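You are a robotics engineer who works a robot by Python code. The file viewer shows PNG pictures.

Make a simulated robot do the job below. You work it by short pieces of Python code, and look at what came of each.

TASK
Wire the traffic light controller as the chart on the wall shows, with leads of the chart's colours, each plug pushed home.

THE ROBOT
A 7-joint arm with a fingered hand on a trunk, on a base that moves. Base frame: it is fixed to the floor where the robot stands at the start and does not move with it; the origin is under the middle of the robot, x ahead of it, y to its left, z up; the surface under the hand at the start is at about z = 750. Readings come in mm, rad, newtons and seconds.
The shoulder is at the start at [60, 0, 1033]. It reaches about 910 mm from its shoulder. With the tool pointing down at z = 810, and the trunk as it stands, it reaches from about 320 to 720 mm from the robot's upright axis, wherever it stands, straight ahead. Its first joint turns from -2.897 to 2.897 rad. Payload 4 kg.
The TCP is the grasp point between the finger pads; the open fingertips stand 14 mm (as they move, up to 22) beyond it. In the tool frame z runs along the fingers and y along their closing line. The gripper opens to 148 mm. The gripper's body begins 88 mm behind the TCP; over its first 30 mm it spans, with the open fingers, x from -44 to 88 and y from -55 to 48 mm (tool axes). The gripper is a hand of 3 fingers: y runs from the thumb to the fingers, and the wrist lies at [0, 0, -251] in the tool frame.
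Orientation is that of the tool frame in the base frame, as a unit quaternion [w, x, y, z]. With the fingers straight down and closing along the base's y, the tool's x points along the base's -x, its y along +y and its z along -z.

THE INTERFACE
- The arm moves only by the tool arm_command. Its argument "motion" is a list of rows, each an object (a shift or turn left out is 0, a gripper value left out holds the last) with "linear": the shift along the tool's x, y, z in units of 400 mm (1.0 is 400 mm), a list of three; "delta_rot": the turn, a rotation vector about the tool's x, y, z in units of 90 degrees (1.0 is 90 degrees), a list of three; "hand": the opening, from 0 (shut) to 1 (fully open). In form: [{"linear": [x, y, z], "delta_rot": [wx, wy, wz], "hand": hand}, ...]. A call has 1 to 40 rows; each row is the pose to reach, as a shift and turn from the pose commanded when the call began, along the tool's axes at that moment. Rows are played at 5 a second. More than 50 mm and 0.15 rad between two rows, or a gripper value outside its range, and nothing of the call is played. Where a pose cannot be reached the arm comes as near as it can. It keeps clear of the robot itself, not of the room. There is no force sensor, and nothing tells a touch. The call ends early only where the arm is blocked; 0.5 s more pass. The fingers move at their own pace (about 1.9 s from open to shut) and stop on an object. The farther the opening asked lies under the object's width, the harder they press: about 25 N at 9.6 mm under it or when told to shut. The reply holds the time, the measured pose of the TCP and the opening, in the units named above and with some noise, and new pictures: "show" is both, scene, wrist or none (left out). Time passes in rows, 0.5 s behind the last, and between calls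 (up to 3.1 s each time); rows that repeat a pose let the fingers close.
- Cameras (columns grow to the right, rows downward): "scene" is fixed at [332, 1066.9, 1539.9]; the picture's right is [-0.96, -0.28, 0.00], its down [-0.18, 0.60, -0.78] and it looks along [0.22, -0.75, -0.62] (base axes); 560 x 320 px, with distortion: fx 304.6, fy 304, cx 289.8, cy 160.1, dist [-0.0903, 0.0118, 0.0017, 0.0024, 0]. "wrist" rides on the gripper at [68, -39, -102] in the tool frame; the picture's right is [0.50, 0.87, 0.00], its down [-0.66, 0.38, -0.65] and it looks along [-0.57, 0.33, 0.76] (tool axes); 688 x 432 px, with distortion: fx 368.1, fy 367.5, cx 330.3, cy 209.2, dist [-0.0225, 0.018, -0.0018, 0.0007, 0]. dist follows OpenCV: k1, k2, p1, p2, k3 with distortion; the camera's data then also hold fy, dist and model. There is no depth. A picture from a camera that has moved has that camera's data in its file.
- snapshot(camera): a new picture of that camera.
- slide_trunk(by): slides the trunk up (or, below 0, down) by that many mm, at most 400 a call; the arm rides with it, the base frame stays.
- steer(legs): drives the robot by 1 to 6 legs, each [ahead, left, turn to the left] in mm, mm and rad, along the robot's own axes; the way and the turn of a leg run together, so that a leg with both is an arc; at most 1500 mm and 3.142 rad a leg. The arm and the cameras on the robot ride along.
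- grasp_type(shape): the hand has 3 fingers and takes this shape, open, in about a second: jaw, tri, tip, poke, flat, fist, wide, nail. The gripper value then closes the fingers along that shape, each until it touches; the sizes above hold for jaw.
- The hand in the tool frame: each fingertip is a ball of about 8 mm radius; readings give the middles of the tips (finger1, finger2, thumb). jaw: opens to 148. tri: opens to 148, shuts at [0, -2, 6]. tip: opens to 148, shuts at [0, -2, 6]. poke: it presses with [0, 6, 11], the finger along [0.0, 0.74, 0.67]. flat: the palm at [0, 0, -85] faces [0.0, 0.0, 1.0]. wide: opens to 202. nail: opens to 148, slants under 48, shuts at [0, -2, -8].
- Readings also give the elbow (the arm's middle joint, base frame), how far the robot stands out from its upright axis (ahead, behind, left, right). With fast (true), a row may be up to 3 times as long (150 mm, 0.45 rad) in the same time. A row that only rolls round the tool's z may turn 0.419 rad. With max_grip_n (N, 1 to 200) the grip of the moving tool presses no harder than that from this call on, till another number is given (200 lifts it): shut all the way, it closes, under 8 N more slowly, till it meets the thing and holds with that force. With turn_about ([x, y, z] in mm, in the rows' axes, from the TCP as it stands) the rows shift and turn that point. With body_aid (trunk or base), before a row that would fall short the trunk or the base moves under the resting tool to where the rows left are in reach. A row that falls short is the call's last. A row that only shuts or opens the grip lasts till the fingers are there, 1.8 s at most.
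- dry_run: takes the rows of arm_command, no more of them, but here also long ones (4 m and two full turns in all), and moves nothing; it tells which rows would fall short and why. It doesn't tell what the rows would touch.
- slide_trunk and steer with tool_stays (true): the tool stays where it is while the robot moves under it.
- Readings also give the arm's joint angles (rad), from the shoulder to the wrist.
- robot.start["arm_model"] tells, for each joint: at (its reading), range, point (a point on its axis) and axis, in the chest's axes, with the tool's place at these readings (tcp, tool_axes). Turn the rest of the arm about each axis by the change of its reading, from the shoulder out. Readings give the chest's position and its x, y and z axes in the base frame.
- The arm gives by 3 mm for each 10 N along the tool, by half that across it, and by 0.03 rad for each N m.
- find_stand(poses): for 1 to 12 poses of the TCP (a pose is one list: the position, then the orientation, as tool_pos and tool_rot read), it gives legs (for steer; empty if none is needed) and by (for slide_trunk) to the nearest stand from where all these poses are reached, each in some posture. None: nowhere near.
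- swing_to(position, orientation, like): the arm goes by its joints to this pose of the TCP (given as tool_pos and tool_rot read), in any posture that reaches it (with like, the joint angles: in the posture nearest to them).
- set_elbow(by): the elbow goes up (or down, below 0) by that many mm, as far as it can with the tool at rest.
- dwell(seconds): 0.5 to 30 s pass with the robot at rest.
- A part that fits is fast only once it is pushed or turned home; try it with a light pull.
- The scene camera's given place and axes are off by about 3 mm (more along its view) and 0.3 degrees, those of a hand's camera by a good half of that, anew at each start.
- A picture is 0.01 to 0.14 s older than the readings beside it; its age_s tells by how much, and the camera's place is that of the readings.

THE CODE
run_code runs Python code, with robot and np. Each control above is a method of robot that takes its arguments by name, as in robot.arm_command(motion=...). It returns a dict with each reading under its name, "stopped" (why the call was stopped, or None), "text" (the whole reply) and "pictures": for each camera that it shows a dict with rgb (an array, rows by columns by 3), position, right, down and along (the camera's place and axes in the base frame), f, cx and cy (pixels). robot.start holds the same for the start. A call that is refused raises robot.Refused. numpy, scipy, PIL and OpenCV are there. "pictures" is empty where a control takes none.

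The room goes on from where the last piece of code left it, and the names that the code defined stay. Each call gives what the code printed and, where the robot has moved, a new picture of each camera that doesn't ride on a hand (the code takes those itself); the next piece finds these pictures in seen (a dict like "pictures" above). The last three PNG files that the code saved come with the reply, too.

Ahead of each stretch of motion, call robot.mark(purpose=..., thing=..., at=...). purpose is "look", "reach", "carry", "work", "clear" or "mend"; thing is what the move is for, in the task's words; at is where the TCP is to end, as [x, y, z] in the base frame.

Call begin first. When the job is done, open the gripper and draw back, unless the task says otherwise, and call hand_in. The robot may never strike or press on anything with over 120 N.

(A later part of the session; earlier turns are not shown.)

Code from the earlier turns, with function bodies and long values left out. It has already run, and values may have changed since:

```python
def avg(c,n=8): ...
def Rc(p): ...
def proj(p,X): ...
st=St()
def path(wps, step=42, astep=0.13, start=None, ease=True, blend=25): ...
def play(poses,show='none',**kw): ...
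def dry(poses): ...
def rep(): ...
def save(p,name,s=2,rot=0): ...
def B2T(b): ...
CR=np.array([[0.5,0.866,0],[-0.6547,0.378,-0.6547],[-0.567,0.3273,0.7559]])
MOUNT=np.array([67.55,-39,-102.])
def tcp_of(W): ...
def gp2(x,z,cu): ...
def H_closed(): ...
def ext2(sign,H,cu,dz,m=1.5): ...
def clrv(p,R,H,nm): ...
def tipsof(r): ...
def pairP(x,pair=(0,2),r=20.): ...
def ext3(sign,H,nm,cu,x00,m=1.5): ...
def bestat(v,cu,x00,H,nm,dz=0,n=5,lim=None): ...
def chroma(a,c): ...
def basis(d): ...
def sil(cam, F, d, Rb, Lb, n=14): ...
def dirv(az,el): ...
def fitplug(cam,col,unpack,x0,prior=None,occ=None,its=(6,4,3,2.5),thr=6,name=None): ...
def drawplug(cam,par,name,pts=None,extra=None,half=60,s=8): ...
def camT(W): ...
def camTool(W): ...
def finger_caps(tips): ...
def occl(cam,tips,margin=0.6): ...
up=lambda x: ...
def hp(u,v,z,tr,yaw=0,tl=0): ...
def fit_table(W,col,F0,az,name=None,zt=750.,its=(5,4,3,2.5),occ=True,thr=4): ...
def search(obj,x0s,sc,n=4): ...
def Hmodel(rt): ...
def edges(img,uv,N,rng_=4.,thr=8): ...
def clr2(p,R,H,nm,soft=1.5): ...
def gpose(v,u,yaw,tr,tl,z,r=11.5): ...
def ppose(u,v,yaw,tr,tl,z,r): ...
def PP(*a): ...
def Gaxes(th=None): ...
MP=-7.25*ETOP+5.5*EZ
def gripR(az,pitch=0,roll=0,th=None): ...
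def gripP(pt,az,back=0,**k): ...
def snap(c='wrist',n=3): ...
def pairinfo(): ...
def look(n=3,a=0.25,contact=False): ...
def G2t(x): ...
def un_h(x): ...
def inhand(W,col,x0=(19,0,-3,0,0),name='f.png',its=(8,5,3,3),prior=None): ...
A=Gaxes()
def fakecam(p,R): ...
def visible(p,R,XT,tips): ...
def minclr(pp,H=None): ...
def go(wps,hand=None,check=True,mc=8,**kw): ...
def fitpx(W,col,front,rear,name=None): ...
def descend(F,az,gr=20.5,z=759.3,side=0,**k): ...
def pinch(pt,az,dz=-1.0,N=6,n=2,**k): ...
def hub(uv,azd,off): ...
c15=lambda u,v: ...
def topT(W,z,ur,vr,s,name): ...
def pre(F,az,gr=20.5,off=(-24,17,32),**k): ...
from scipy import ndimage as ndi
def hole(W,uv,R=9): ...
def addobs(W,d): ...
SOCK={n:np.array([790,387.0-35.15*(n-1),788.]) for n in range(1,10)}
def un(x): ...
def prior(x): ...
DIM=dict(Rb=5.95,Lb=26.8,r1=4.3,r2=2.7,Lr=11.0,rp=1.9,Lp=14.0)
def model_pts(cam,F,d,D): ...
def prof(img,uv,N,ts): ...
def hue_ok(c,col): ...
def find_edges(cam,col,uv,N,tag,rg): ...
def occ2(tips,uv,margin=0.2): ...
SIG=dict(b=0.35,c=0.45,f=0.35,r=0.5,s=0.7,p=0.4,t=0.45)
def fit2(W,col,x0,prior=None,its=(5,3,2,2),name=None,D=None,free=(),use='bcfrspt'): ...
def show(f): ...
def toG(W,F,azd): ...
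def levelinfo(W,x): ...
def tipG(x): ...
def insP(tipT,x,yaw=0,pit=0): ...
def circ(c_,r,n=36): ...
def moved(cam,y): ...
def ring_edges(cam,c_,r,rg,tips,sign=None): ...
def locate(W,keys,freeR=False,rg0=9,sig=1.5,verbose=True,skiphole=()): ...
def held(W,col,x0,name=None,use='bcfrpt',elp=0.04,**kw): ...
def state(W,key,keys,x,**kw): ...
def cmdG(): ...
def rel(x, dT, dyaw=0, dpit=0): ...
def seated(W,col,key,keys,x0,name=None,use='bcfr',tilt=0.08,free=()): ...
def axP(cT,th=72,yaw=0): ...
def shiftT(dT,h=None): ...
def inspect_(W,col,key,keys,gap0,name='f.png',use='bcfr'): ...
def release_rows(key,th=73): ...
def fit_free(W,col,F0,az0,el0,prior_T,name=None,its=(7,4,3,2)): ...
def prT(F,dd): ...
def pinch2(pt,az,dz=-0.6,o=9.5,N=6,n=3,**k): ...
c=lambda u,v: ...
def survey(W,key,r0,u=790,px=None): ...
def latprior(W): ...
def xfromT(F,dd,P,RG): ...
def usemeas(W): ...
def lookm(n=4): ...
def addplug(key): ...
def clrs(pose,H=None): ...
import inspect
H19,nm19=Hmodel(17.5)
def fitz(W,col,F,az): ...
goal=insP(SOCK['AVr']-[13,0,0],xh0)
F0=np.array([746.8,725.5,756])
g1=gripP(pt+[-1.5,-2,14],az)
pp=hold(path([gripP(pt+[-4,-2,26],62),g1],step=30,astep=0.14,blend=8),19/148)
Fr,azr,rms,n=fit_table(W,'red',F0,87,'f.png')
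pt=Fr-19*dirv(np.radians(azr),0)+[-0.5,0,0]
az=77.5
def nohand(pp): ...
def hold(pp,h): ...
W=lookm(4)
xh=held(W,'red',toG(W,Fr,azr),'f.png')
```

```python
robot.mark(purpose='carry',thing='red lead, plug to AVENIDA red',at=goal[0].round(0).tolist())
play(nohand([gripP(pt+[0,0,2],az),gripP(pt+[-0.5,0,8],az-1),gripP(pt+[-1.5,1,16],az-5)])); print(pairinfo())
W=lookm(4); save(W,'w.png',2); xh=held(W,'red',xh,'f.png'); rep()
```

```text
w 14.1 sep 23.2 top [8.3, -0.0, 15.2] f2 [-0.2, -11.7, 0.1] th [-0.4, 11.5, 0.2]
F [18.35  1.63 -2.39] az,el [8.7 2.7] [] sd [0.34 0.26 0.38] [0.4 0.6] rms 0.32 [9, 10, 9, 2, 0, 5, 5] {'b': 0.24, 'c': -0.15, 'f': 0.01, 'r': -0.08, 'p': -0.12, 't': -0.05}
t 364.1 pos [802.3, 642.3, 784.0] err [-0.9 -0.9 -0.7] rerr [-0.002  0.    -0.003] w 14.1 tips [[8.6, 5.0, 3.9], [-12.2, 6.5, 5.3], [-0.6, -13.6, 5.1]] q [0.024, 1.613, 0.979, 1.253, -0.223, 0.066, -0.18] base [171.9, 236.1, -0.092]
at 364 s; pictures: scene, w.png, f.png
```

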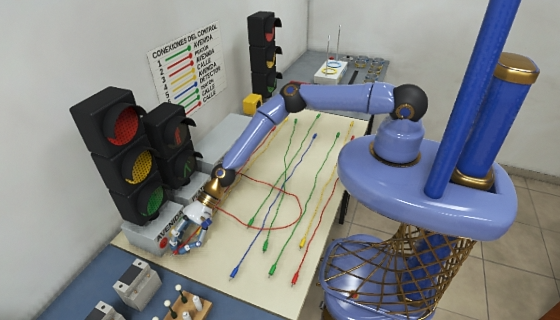

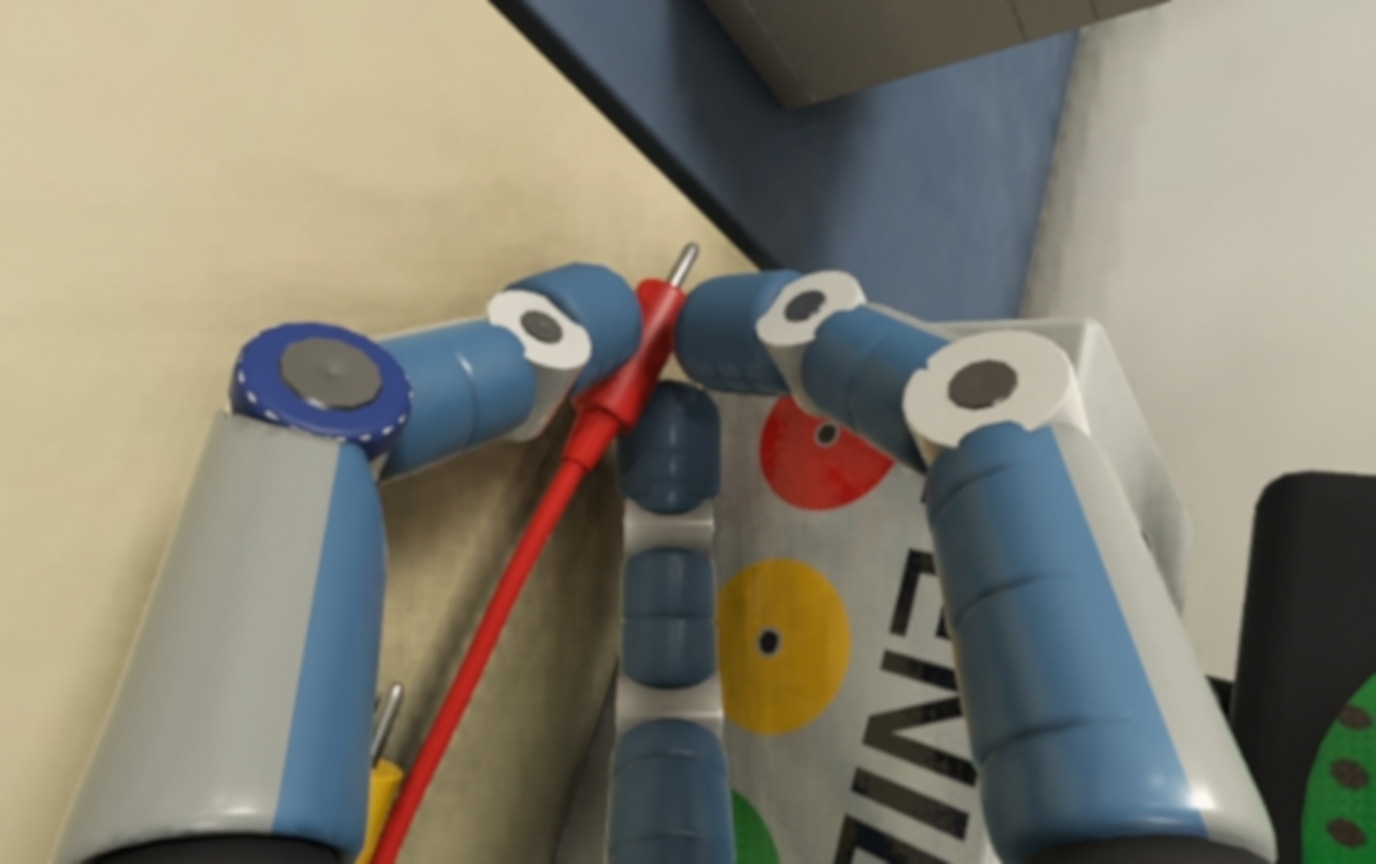

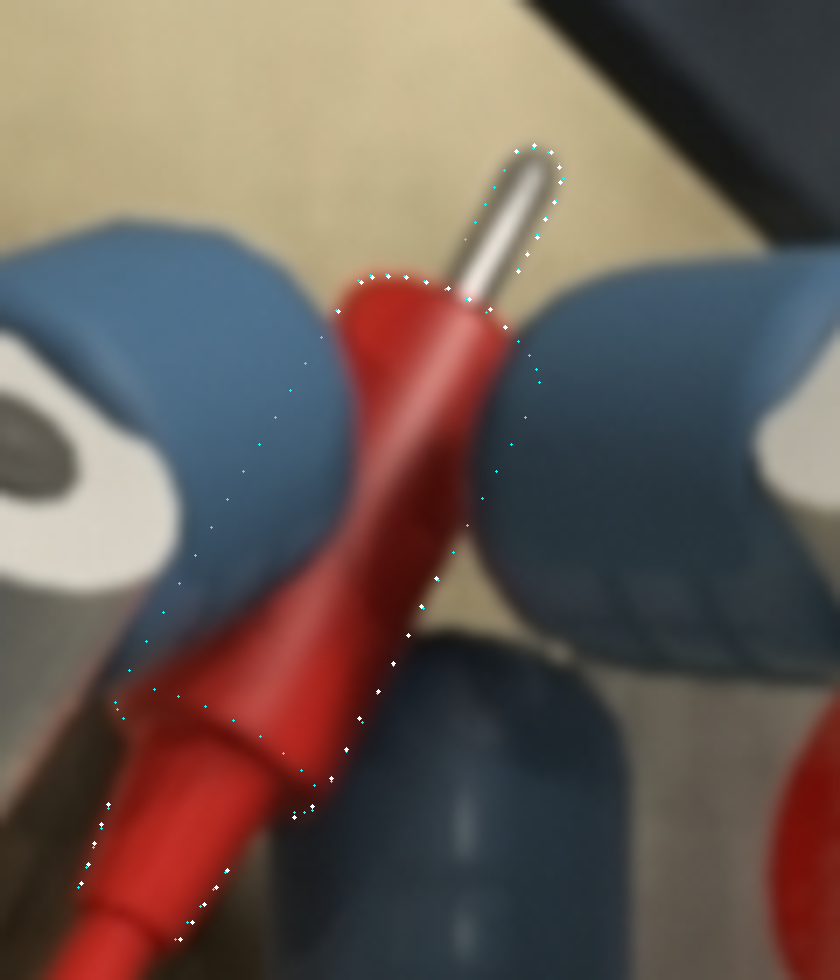

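```python
SOCK['AVr']=np.array([790.3,715.3,788.7]); SOCK['AVy']=np.array([790.3,670.2,788.7]); SOCK['AVg']=np.array([790.3,625.1,788.7])
goal=insP(SOCK['AVr']-[10.5,0,0],xh)
pp=nohand(path([goal],step=30,astep=0.135)); print(len(pp),minclr(pp,Hmodel(13)[0]))
robot.mark(purpose='carry',thing='red lead, plug to AVENIDA red',at=goal[0].round(0).tolist())
play(pp); rep(); print(pairinfo())
W=lookm(4); save(W,'w.png',2); xh=held(W,'red',xh,'f.png'); e,an,P,RG=state(W,'AVr',['AVr'],xh)
```

```text
12 14.1
t 367.0 pos [805.6, 650.8, 801.3] err [-0.6  0.8  0.3] rerr [ 0.001  0.003 -0.002] w 13.0 tips [[5.1, 1.8, 0.4], [-10.5, 6.2, 4.7], [0.4, -13.1, 5.4]] q [-0.646, 1.573, 0.836, 0.887, 1.072, -1.225, -0.086] base [171.9, 236.1, -0.092]
w 13.0 sep 22.2 top [2.8, 1.0, 13.3] f2 [0.0, -10.6, 1.5] th [0.5, 11.5, 0.9]
F [19.36  1.26 -2.75] az,el [7.2 8. ] [] sd [0.37 0.29 0.43] [0.5 0.7] rms 0.45 [5, 9, 8, 3, 0, 10, 5] {'b': 0.64, 'c': 0.19, 'f': 0.03, 'r': -0.49, 'p': 0.3, 't': 0.06}
holes ['AVr'] rings {'AVr': 35} shift [ 0.11 -0.66 -0.6 ] rot [-0.2 -1.5 -1.6] [] rms 0.5
tip rel socket [-10.39  -0.9    1.18] plug yaw,pitch [-1.6  5.4]
at 369 s; pictures: scene, w.png, f.png
```

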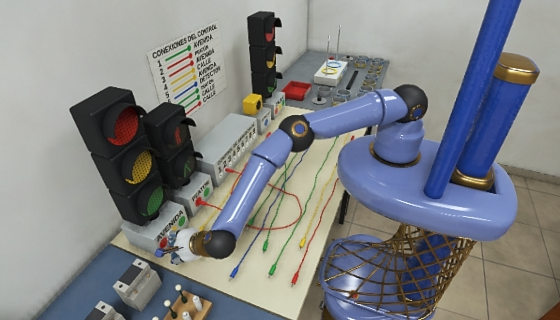

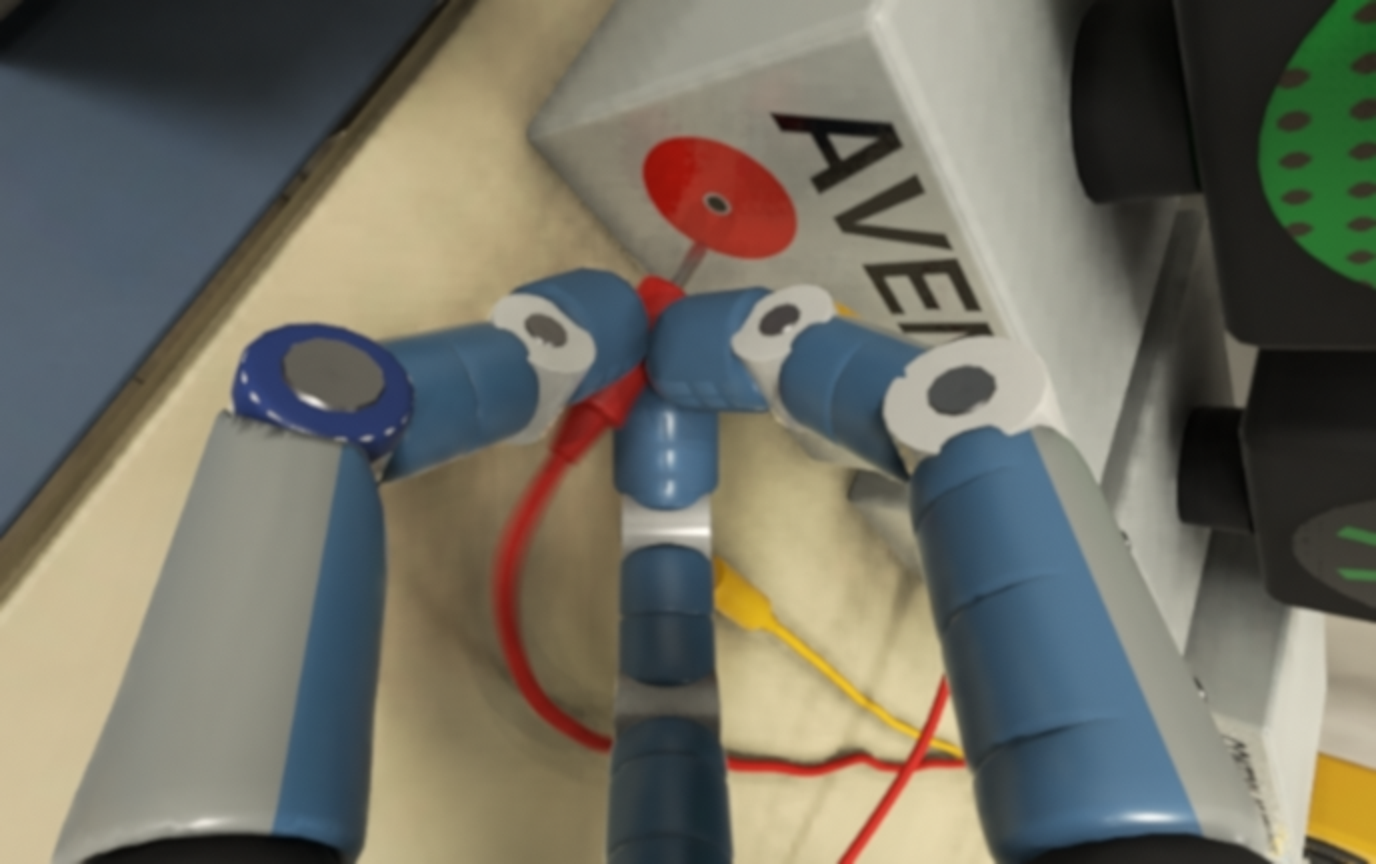

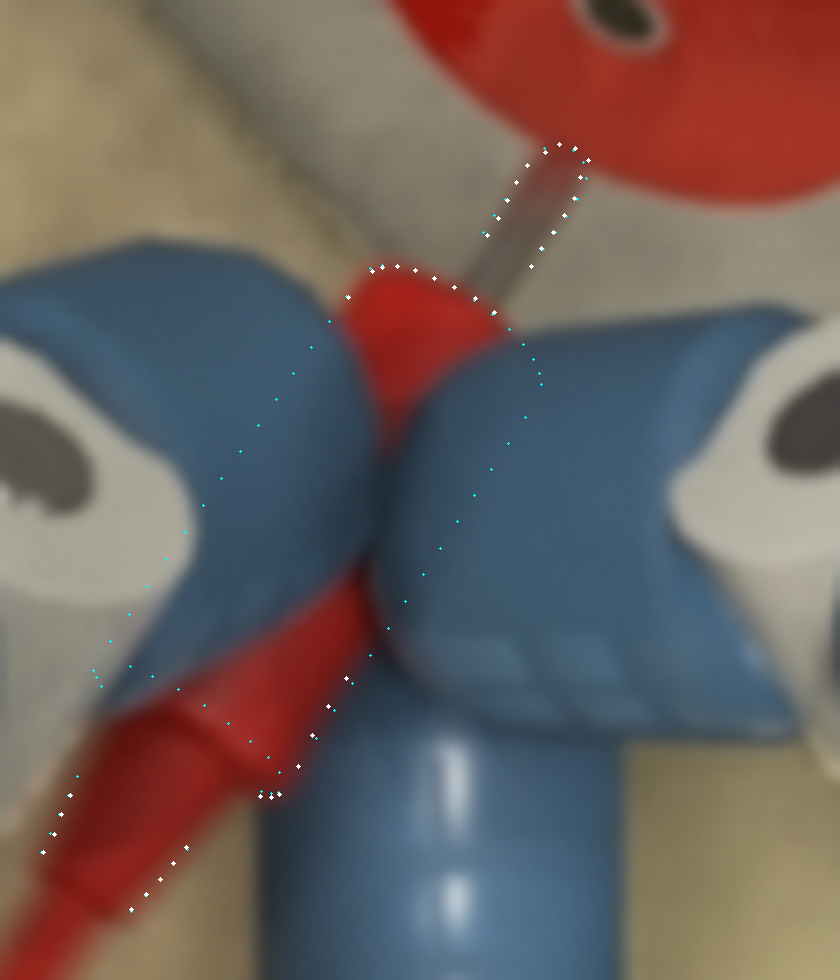

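```python
q1=rel(xh,np.array([-3.5,0,0])-e,-an[0]*0.6,-an[1])
play(nohand(path([q1],step=5,astep=0.06))); print(pairinfo(),st.r['time_s'])
W=lookm(4); save(W,'w.png',2); xh=held(W,'red',xh,'f.png'); e,an,P,RG=state(W,'AVr',['AVr'],xh)
```

```text
w 9.9 sep 21.7 top [11.2, 1.0, 16.0] f2 [0.2, -10.7, 0.5] th [1.1, 10.9, 0.9] 370.4
F [11.04  4.58  7.08] az,el [28.5  7.7] [] sd [1.16 0.46 1.43] [4.2 2.3] rms 0.13 [0, 0, 0, 0, 0, 1, 2] {'p': -0.15, 't': 0.03}
holes ['AVr'] rings {'AVr': 25} shift [-0.12 -0.86 -0.63] rot [-0.4  1.4 -0.6] [] rms 0.61
tip rel socket [-9.56  8.68  9.99] plug yaw,pitch [20.6 -0.1]
at 370 s; pictures: scene, w.png, f.png
```

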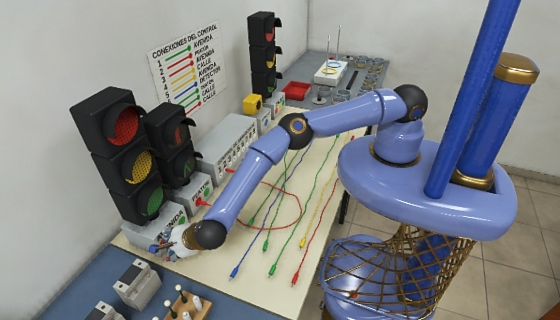

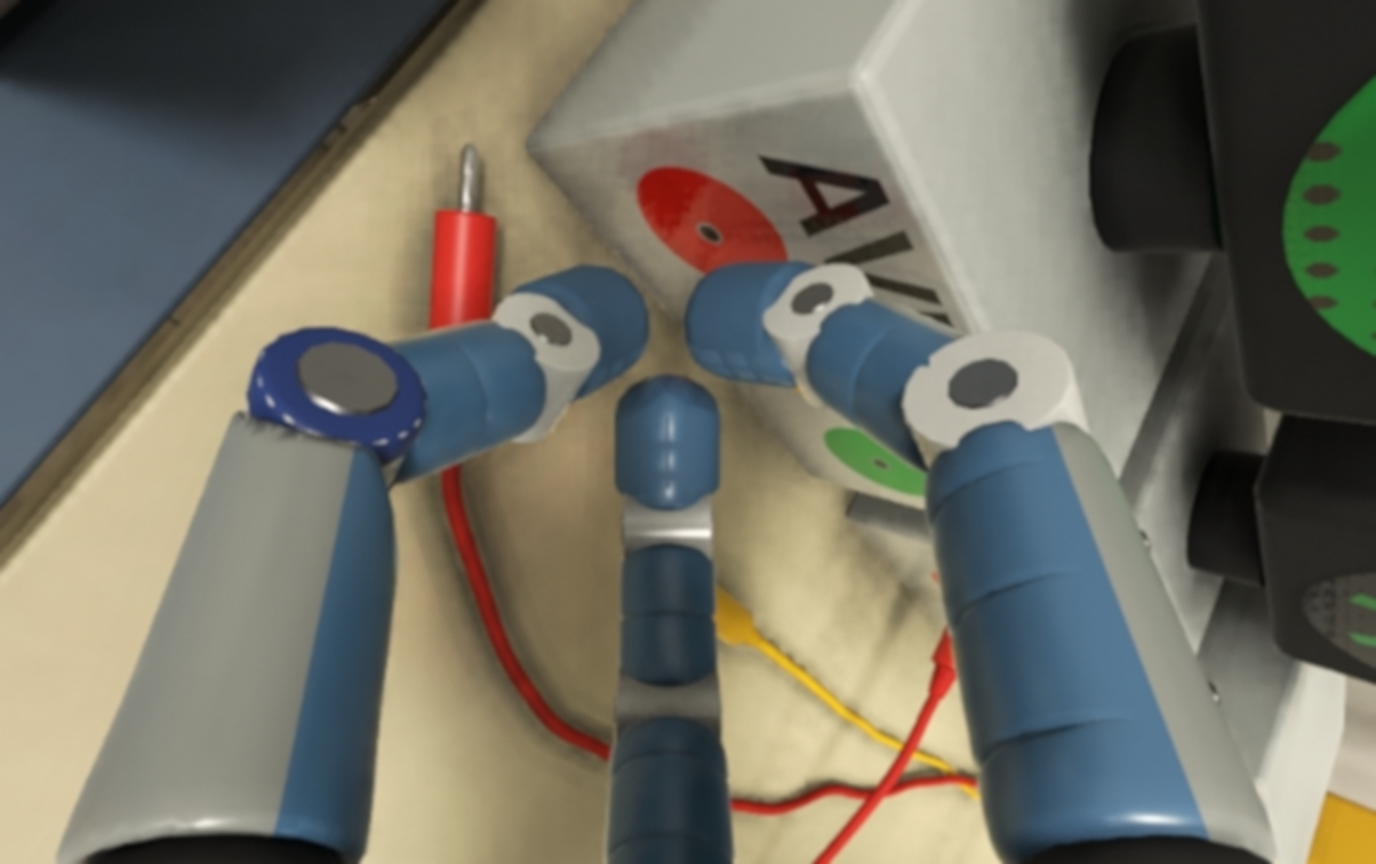

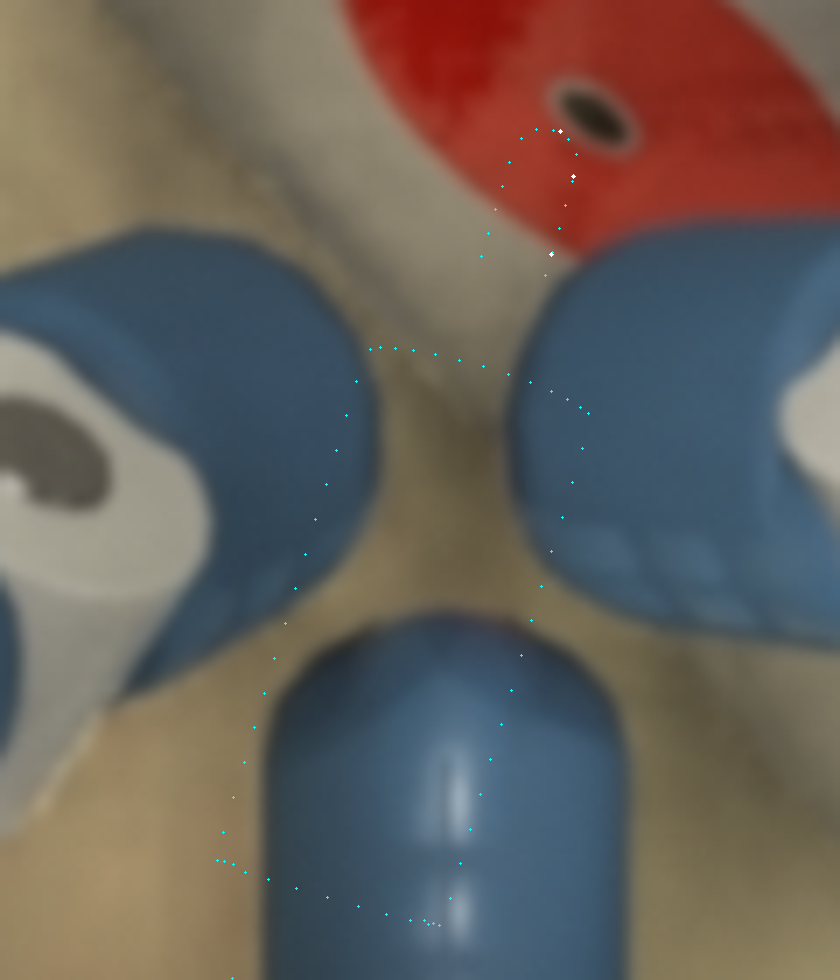

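```python
import time
t0=time.time(); r=robot.snapshot(camera='wrist'); t1=time.time(); print(round(t1-t0,2),r.keys(),r['text'][:300],{k:v for k,v in r['pictures']['wrist'].items() if k!='rgb'})
W=look(4); Fr,azr=fitpx(W,'red',(467,222),(458,340),'f.png')
t0=time.time(); locate(W,['AVr']); print('locate',time.time()-t0)
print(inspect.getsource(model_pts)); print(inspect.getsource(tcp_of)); print(SIG)
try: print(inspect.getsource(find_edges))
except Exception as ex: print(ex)
S=avg('scene',6); topT(S,755,(600,820),(480,790),4,'t.png')
```

```text
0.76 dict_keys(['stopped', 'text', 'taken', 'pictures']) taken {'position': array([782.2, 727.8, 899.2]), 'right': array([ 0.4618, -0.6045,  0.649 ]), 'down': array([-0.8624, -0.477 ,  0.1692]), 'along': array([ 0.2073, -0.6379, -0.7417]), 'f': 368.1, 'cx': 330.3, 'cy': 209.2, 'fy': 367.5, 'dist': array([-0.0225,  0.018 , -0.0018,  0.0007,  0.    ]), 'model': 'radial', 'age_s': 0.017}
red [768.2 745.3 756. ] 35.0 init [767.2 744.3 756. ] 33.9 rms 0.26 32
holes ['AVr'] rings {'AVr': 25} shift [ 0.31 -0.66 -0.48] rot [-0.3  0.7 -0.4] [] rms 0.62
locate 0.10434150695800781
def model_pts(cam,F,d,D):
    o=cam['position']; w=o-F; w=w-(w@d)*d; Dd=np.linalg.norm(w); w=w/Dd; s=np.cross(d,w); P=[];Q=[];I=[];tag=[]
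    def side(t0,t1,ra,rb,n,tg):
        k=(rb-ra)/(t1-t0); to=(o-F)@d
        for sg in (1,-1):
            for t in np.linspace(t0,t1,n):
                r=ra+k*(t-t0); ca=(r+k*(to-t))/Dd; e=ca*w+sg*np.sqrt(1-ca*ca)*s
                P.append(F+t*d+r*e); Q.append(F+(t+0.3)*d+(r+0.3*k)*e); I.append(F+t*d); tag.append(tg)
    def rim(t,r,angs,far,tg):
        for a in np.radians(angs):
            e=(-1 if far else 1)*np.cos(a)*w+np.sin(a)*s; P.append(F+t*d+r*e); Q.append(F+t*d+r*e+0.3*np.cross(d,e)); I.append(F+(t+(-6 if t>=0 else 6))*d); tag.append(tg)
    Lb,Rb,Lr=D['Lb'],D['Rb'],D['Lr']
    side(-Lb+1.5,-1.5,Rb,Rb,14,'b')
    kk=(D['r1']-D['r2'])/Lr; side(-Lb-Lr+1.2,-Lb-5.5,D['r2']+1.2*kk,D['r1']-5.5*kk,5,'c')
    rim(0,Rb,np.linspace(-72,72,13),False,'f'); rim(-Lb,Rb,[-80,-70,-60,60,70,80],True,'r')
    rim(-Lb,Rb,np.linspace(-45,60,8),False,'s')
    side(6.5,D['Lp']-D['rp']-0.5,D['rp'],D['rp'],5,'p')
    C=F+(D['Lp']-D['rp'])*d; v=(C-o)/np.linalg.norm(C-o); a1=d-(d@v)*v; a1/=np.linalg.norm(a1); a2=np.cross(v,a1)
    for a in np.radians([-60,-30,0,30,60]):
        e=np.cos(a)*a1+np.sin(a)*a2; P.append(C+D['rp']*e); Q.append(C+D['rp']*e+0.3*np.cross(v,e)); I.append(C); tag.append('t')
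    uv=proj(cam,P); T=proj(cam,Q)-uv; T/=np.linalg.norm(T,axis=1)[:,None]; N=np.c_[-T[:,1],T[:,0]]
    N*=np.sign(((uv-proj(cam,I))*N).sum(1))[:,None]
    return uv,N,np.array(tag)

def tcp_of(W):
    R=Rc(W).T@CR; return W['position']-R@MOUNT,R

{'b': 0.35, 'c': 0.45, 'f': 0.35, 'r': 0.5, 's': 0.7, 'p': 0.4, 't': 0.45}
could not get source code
at 370 s; pictures: f.png, t.png
```

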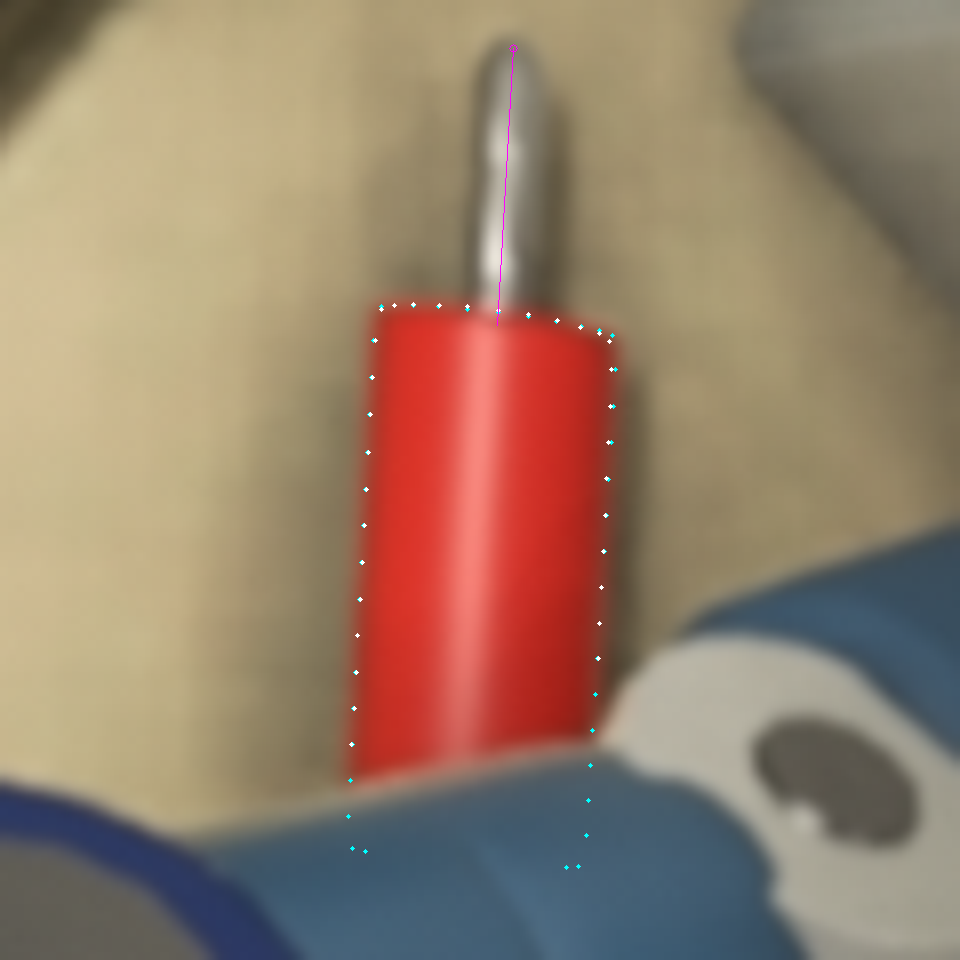

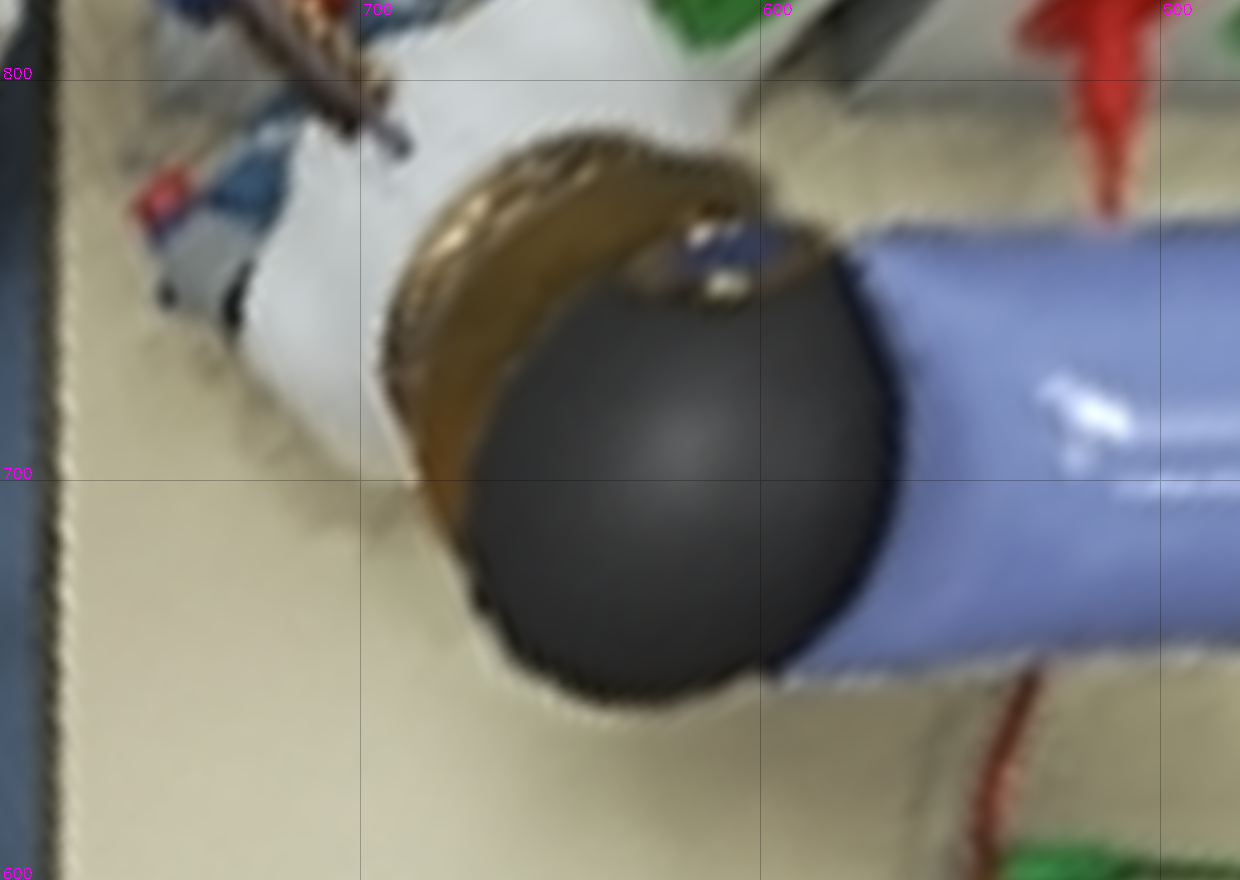

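```python
def Wof(r,meas=True):
    W=dict(r['pictures']['wrist']); W['rgb']=ndi.gaussian_filter(W['rgb'].astype(float),(0.45,0.45,0)); W['tips']=r['fingertips']; W['cmd']=(st.p.copy(),st.R.copy()); W['meas']=(st.mp.copy(),st.mR.copy())
    pc,Rm=tcp_of(W); u,s,vt=np.linalg.svd(Rm+st.mR); Rm=u@vt; p=(pc+st.mp)/2
    W['raw']=(W['position'].copy(),Rc(W)); W['position']=p+Rm@MOUNT; W['right'],W['down'],W['along']=CR@Rm.T; W['tcp']=(p,Rm); W['res']=B2T(p-st.p)
    return W
def hinfo(W,x):
    g=(np.array(W['tips'])-MP)@A; m=g[1:].mean(0); dg=dirv(x[3],x[4]); c_=x[:3]+(m[0]-x[0])/dg[0]*dg; print('   axis at pair',c_.round(1),'h %.1f'%(m[2]-c_[2]))
az=azr; d=dirv(np.radians(az),0); pt=Fr-19.5*d; pt[2]=759.6
pp=hold(path([gripP(pt+[0,0,24]-6*d,az-8),gripP(pt+[0,0,12]-2*d,az),gripP(pt,az)],step=18,astep=0.14,blend=5),19/148)
print(len(pp),minclr(pp,H19),dry(pp)[:25])
robot.mark(purpose='mend',thing='red lead for AVENIDA, left plug',at=pp[-1][0].round(0).tolist())
play(pp,max_grip_n=200); print('down',pairinfo()); rep()
W=look(3); F2,az2,rms,n=fit_table(W,'red',Fr,azr); print(F2.round(1),az2,rms,n,toG(W,F2,az2).round(2),W['res']); save(W,'w.png',2)
```

```text
8 9.5 every row is in reach
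fin
down w 19.7 sep 29.1 top [14.1, -0.4, 20.3] f2 [-1.3, -14.3, -1.0] th [-0.2, 14.8, -1.0]
t 372.3 pos [810.9, 667.7, 768.7] err [-0.8  0.8  0. ] rerr [-0.    -0.001 -0.001] w 19.7 tips [[14.9, 9.1, 5.8], [-14.8, 8.0, 5.0], [0.3, -16.9, 5.9]] q [-0.332, 1.504, 0.73, 1.319, 0.382, -0.677, 0.017] base [171.9, 236.1, -0.092]
[768.9 745.  756. ] 34.57716696389496 0.2990971690672282 20 [ 2.003e+01 -9.500e-01 -3.810e+00 -1.000e-02 -0.000e+00] [-0.89096862  0.61743274  0.43925369]
at 372 s; pictures: scene, w.png
```

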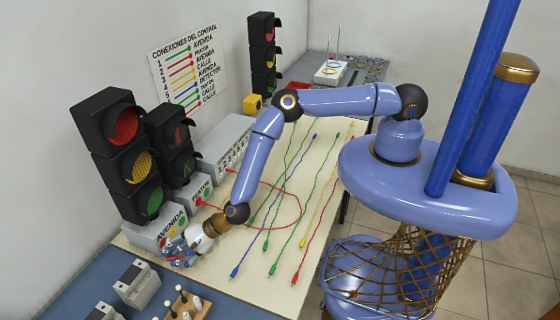

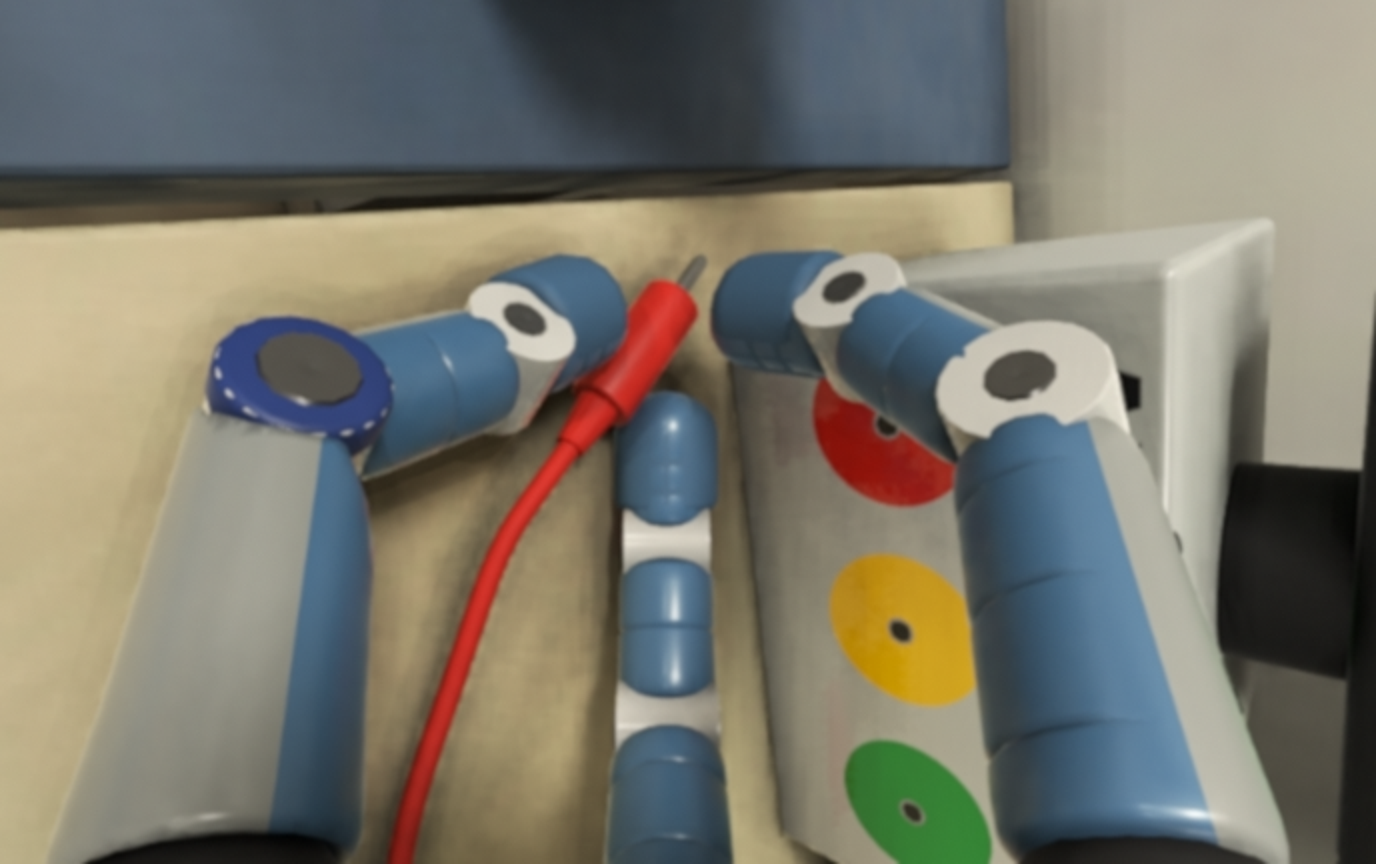

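```python
pt=F2-19.5*d; pt[2]=759.6
r=play([gripP(pt+[0,0,-0.8],az)+(9/148,)]*3,max_grip_n=4,show='wrist'); print(st.r['time_s'],pairinfo()); W=Wof(r); t0=time.time(); xh=held(W,'red',toG(W,F2,az2)); print('fit s',time.time()-t0); hinfo(W,xh); W1=W; print(W['res'].round(1))
r=play(nohand([gripP(pt+[0,0,-2],az),gripP(pt+[0,0,-3.2],az)]),show='wrist'); print(st.r['time_s'],pairinfo()); W=Wof(r); xh=held(W,'red',xh,'f.png'); hinfo(W,xh); print(W['res'].round(1))
save(W1,'w1.png',2); save(W,'w.png',2)
```

```text
373.0 w 14.9 sep 24.5 top [10.7, -0.1, 15.7] f2 [-0.7, -11.9, 0.8] th [-0.1, 12.6, 0.7]
F [20.49 -0.59 -2.73] az,el [ 1.  -0.3] [] sd [0.34 0.27 0.38] [0.4 0.5] rms 0.42 [10, 10, 7, 3, 0, 8, 5] {'b': -0.03, 'c': 0.24, 'f': 0.11, 'r': -0.19, 'p': -0.3, 't': -0.03}
fit s 0.9272160530090332
   axis at pair [-0.4 -1.  -2.6] h 3.4
[-1.2 -0.7  1. ]
373.7 w 14.3 sep 24.2 top [8.1, 0.2, 16.1] f2 [-0.3, -12.8, 1.1] th [-0.1, 11.4, 1.3]
F [20.99 -1.51 -2.61] az,el [ 1.  -0.4] [] sd [0.36 0.28 0.4 ] [0.4 0.5] rms 0.42 [9, 10, 7, 3, 0, 9, 5] {'b': 0.09, 'c': 0.14, 'f': 0.02, 'r': -0.41, 'p': -0.18, 't': 0.03}
   axis at pair [-0.2 -1.9 -2.5] h 3.7
[ 0.3 -0.4  1.9]
at 374 s; pictures: scene, f.png, w1.png, w.png
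```

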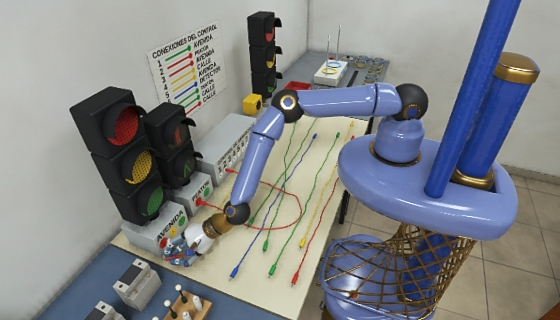

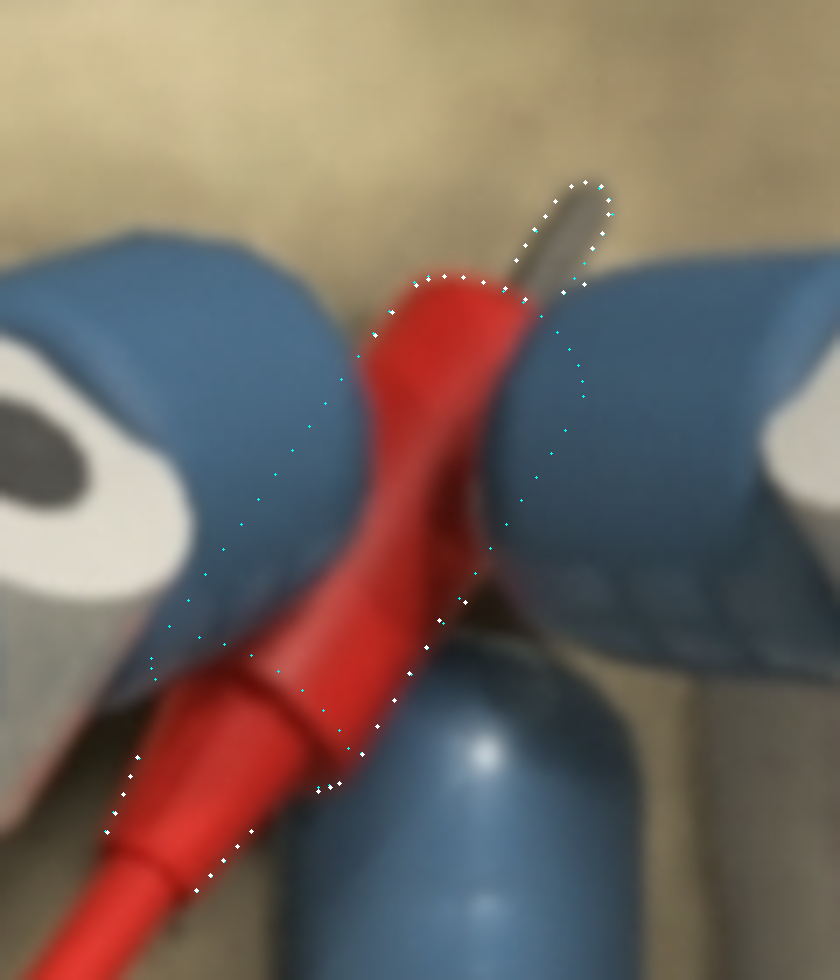

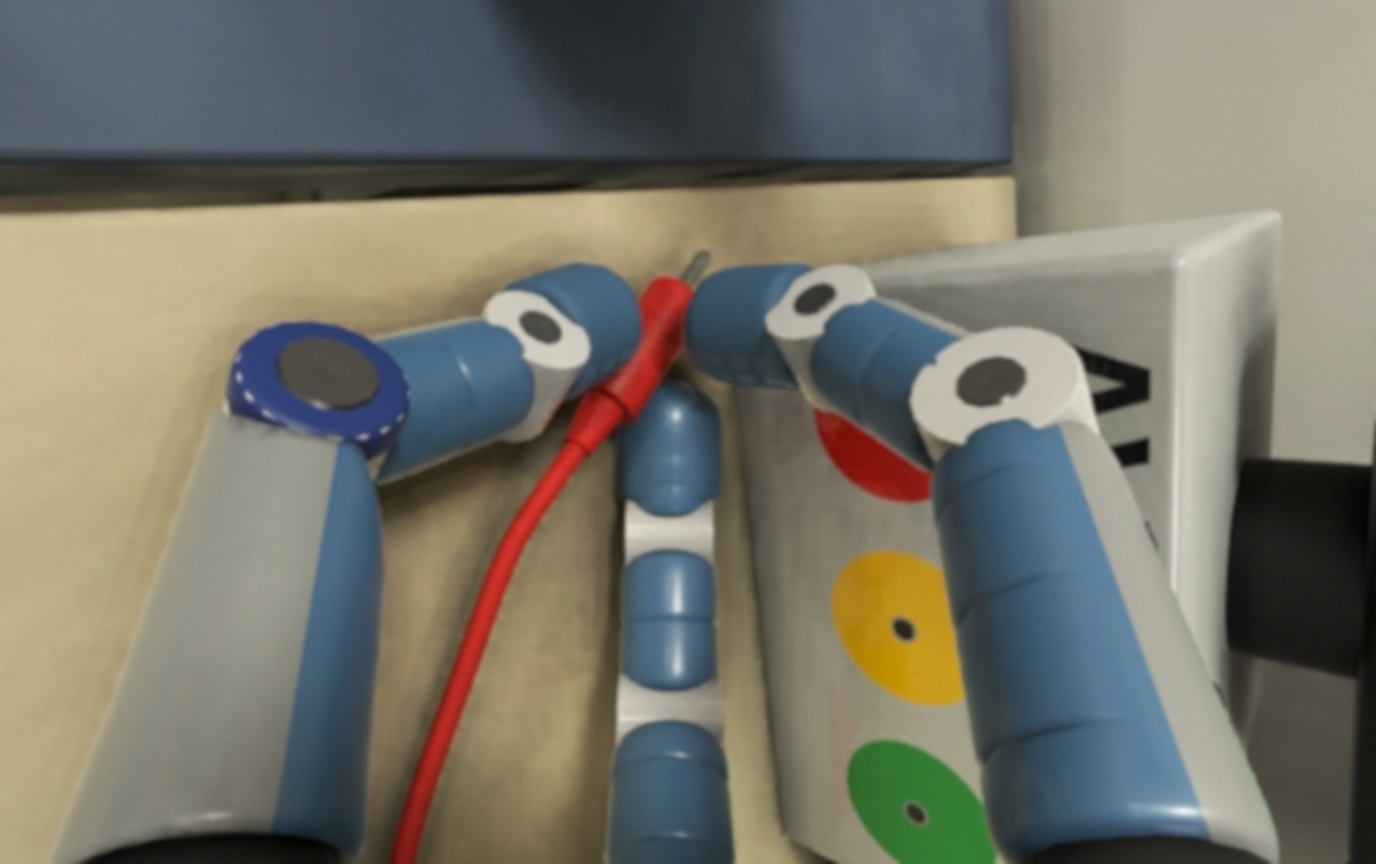

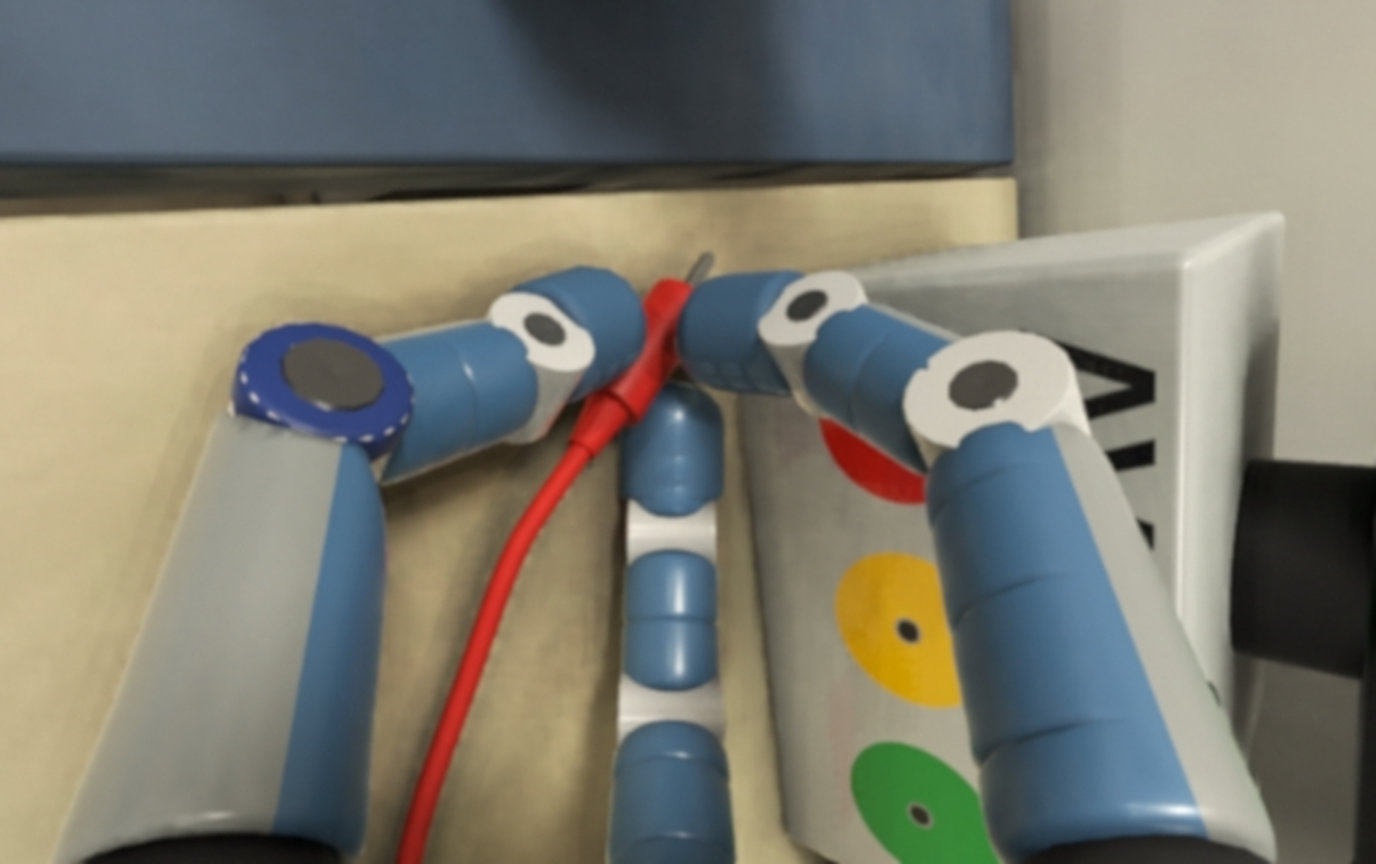

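```python
model_pts_old=model_pts
def _cr(a,b): return np.array([a[1]*b[2]-a[2]*b[1],a[2]*b[0]-a[0]*b[2],a[0]*b[1]-a[1]*b[0]])
_TAG=np.array(['b']*28+['c']*10+['f']*13+['r']*6+['s']*8+['p']*10+['t']*5)
_af=np.radians(np.r_[np.linspace(-72,72,13),[-80,-70,-60,60,70,80],np.linspace(-45,60,8)]); _sf=np.r_[np.ones(13),-np.ones(6),np.ones(8)]; _at=np.radians([-60,-30,0,30,60])
_cache={}
def model_pts(cam,F,d,D):
    key=tuple(D.values())
    if key not in _cache:
        Lb,Rb,Lr=D['Lb'],D['Rb'],D['Lr']; kk=(D['r1']-D['r2'])/Lr; L=[]
        for t0,t1,ra,rb,n in ((-Lb+1.5,-1.5,Rb,Rb,14),(-Lb-Lr+1.2,-Lb-5.5,D['r2']+1.2*kk,D['r1']-5.5*kk,5),(6.5,D['Lp']-D['rp']-0.5,D['rp'],D['rp'],5)):
            k=(rb-ra)/(t1-t0)
            for sg in (1,-1):
                for t in np.linspace(t0,t1,n): L.append((t,ra+k*(t-t0),k,sg))
        if len(_cache)>50: _cache.clear()
        _cache[key]=np.array(L).T
    t,r,k,sg=_cache[key]; o=cam['position']; w=o-F; to=w@d; w=w-to*d; Dd=np.sqrt(w@w); w=w/Dd; s=_cr(d,w)
    ca=(r+k*(to-t))/Dd; e=ca[:,None]*w+(sg*np.sqrt(1-ca*ca))[:,None]*s; I1=F+t[:,None]*d; P1=I1+r[:,None]*e; Q1=P1+0.3*d+(0.3*k)[:,None]*e
    tr=np.r_[np.zeros(13),np.full(14,-D['Lb'])]; c_,s_=(_sf*np.cos(_af))[:,None],np.sin(_af)[:,None]; e=c_*w+s_*s; P2=F+tr[:,None]*d+D['Rb']*e; Q2=P2+0.3*(c_*s-s_*w); I2=F+(tr+np.where(tr>=0,-6,6))[:,None]*d
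    C=F+(D['Lp']-D['rp'])*d; v=C-o; v=v/np.sqrt(v@v); a1=d-(d@v)*v; a1/=np.sqrt(a1@a1); a2=_cr(v,a1); c_,s_=np.cos(_at)[:,None],np.sin(_at)[:,None]; P3=C+D['rp']*(c_*a1+s_*a2); Q3=P3+0.3*(c_*a2-s_*a1); I3=np.tile(C,(5,1))
    uvs=proj(cam,np.vstack([P1[:38],P2,P1[38:],P3,Q1[:38],Q2,Q1[38:],Q3,I1[:38],I2,I1[38:],I3])); uv,q,i_=uvs[:80],uvs[80:160],uvs[160:]
    T=q-uv; T/=np.linalg.norm(T,axis=1)[:,None]; N=np.c_[-T[:,1],T[:,0]]; N*=np.sign(((uv-i_)*N).sum(1))[:,None]
    return uv,N,_TAG
cm=camTool(W); a_=model_pts_old(cm,G2t(xh[:3]),A@dirv(xh[3],xh[4]),DIM); b_=model_pts(cm,G2t(xh[:3]),A@dirv(xh[3],xh[4]),DIM)
print(np.abs(a_[0]-b_[0]).max(),np.abs(a_[1]-b_[1]).max(),(a_[2]==b_[2]).all())
t0=time.time(); held(W,'red',xh); print(time.time()-t0)
t0=time.time(); held(W,'red',xh,its=(5,3,2)); print(time.time()-t0)
```

```text
0.0 6.605826996519681e-14 True
F [20.99 -1.51 -2.61] az,el [ 1.  -0.4] [] sd [0.36 0.28 0.4 ] [0.4 0.5] rms 0.42 [9, 10, 7, 3, 0, 9, 5] {'b': 0.09, 'c': 0.14, 'f': 0.02, 'r': -0.41, 'p': -0.18, 't': 0.03}
0.2393789291381836
F [20.98 -1.51 -2.6 ] az,el [ 1.  -0.3] [] sd [0.36 0.27 0.39] [0.4 0.5] rms 0.41 [9, 10, 7, 3, 0, 9, 5] {'b': 0.09, 'c': 0.13, 'f': 0.02, 'r': -0.38, 'p': -0.18, 't': 0.03}
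0.16986322402954102
at 374 s; pictures: none, as the robot has not moved
```

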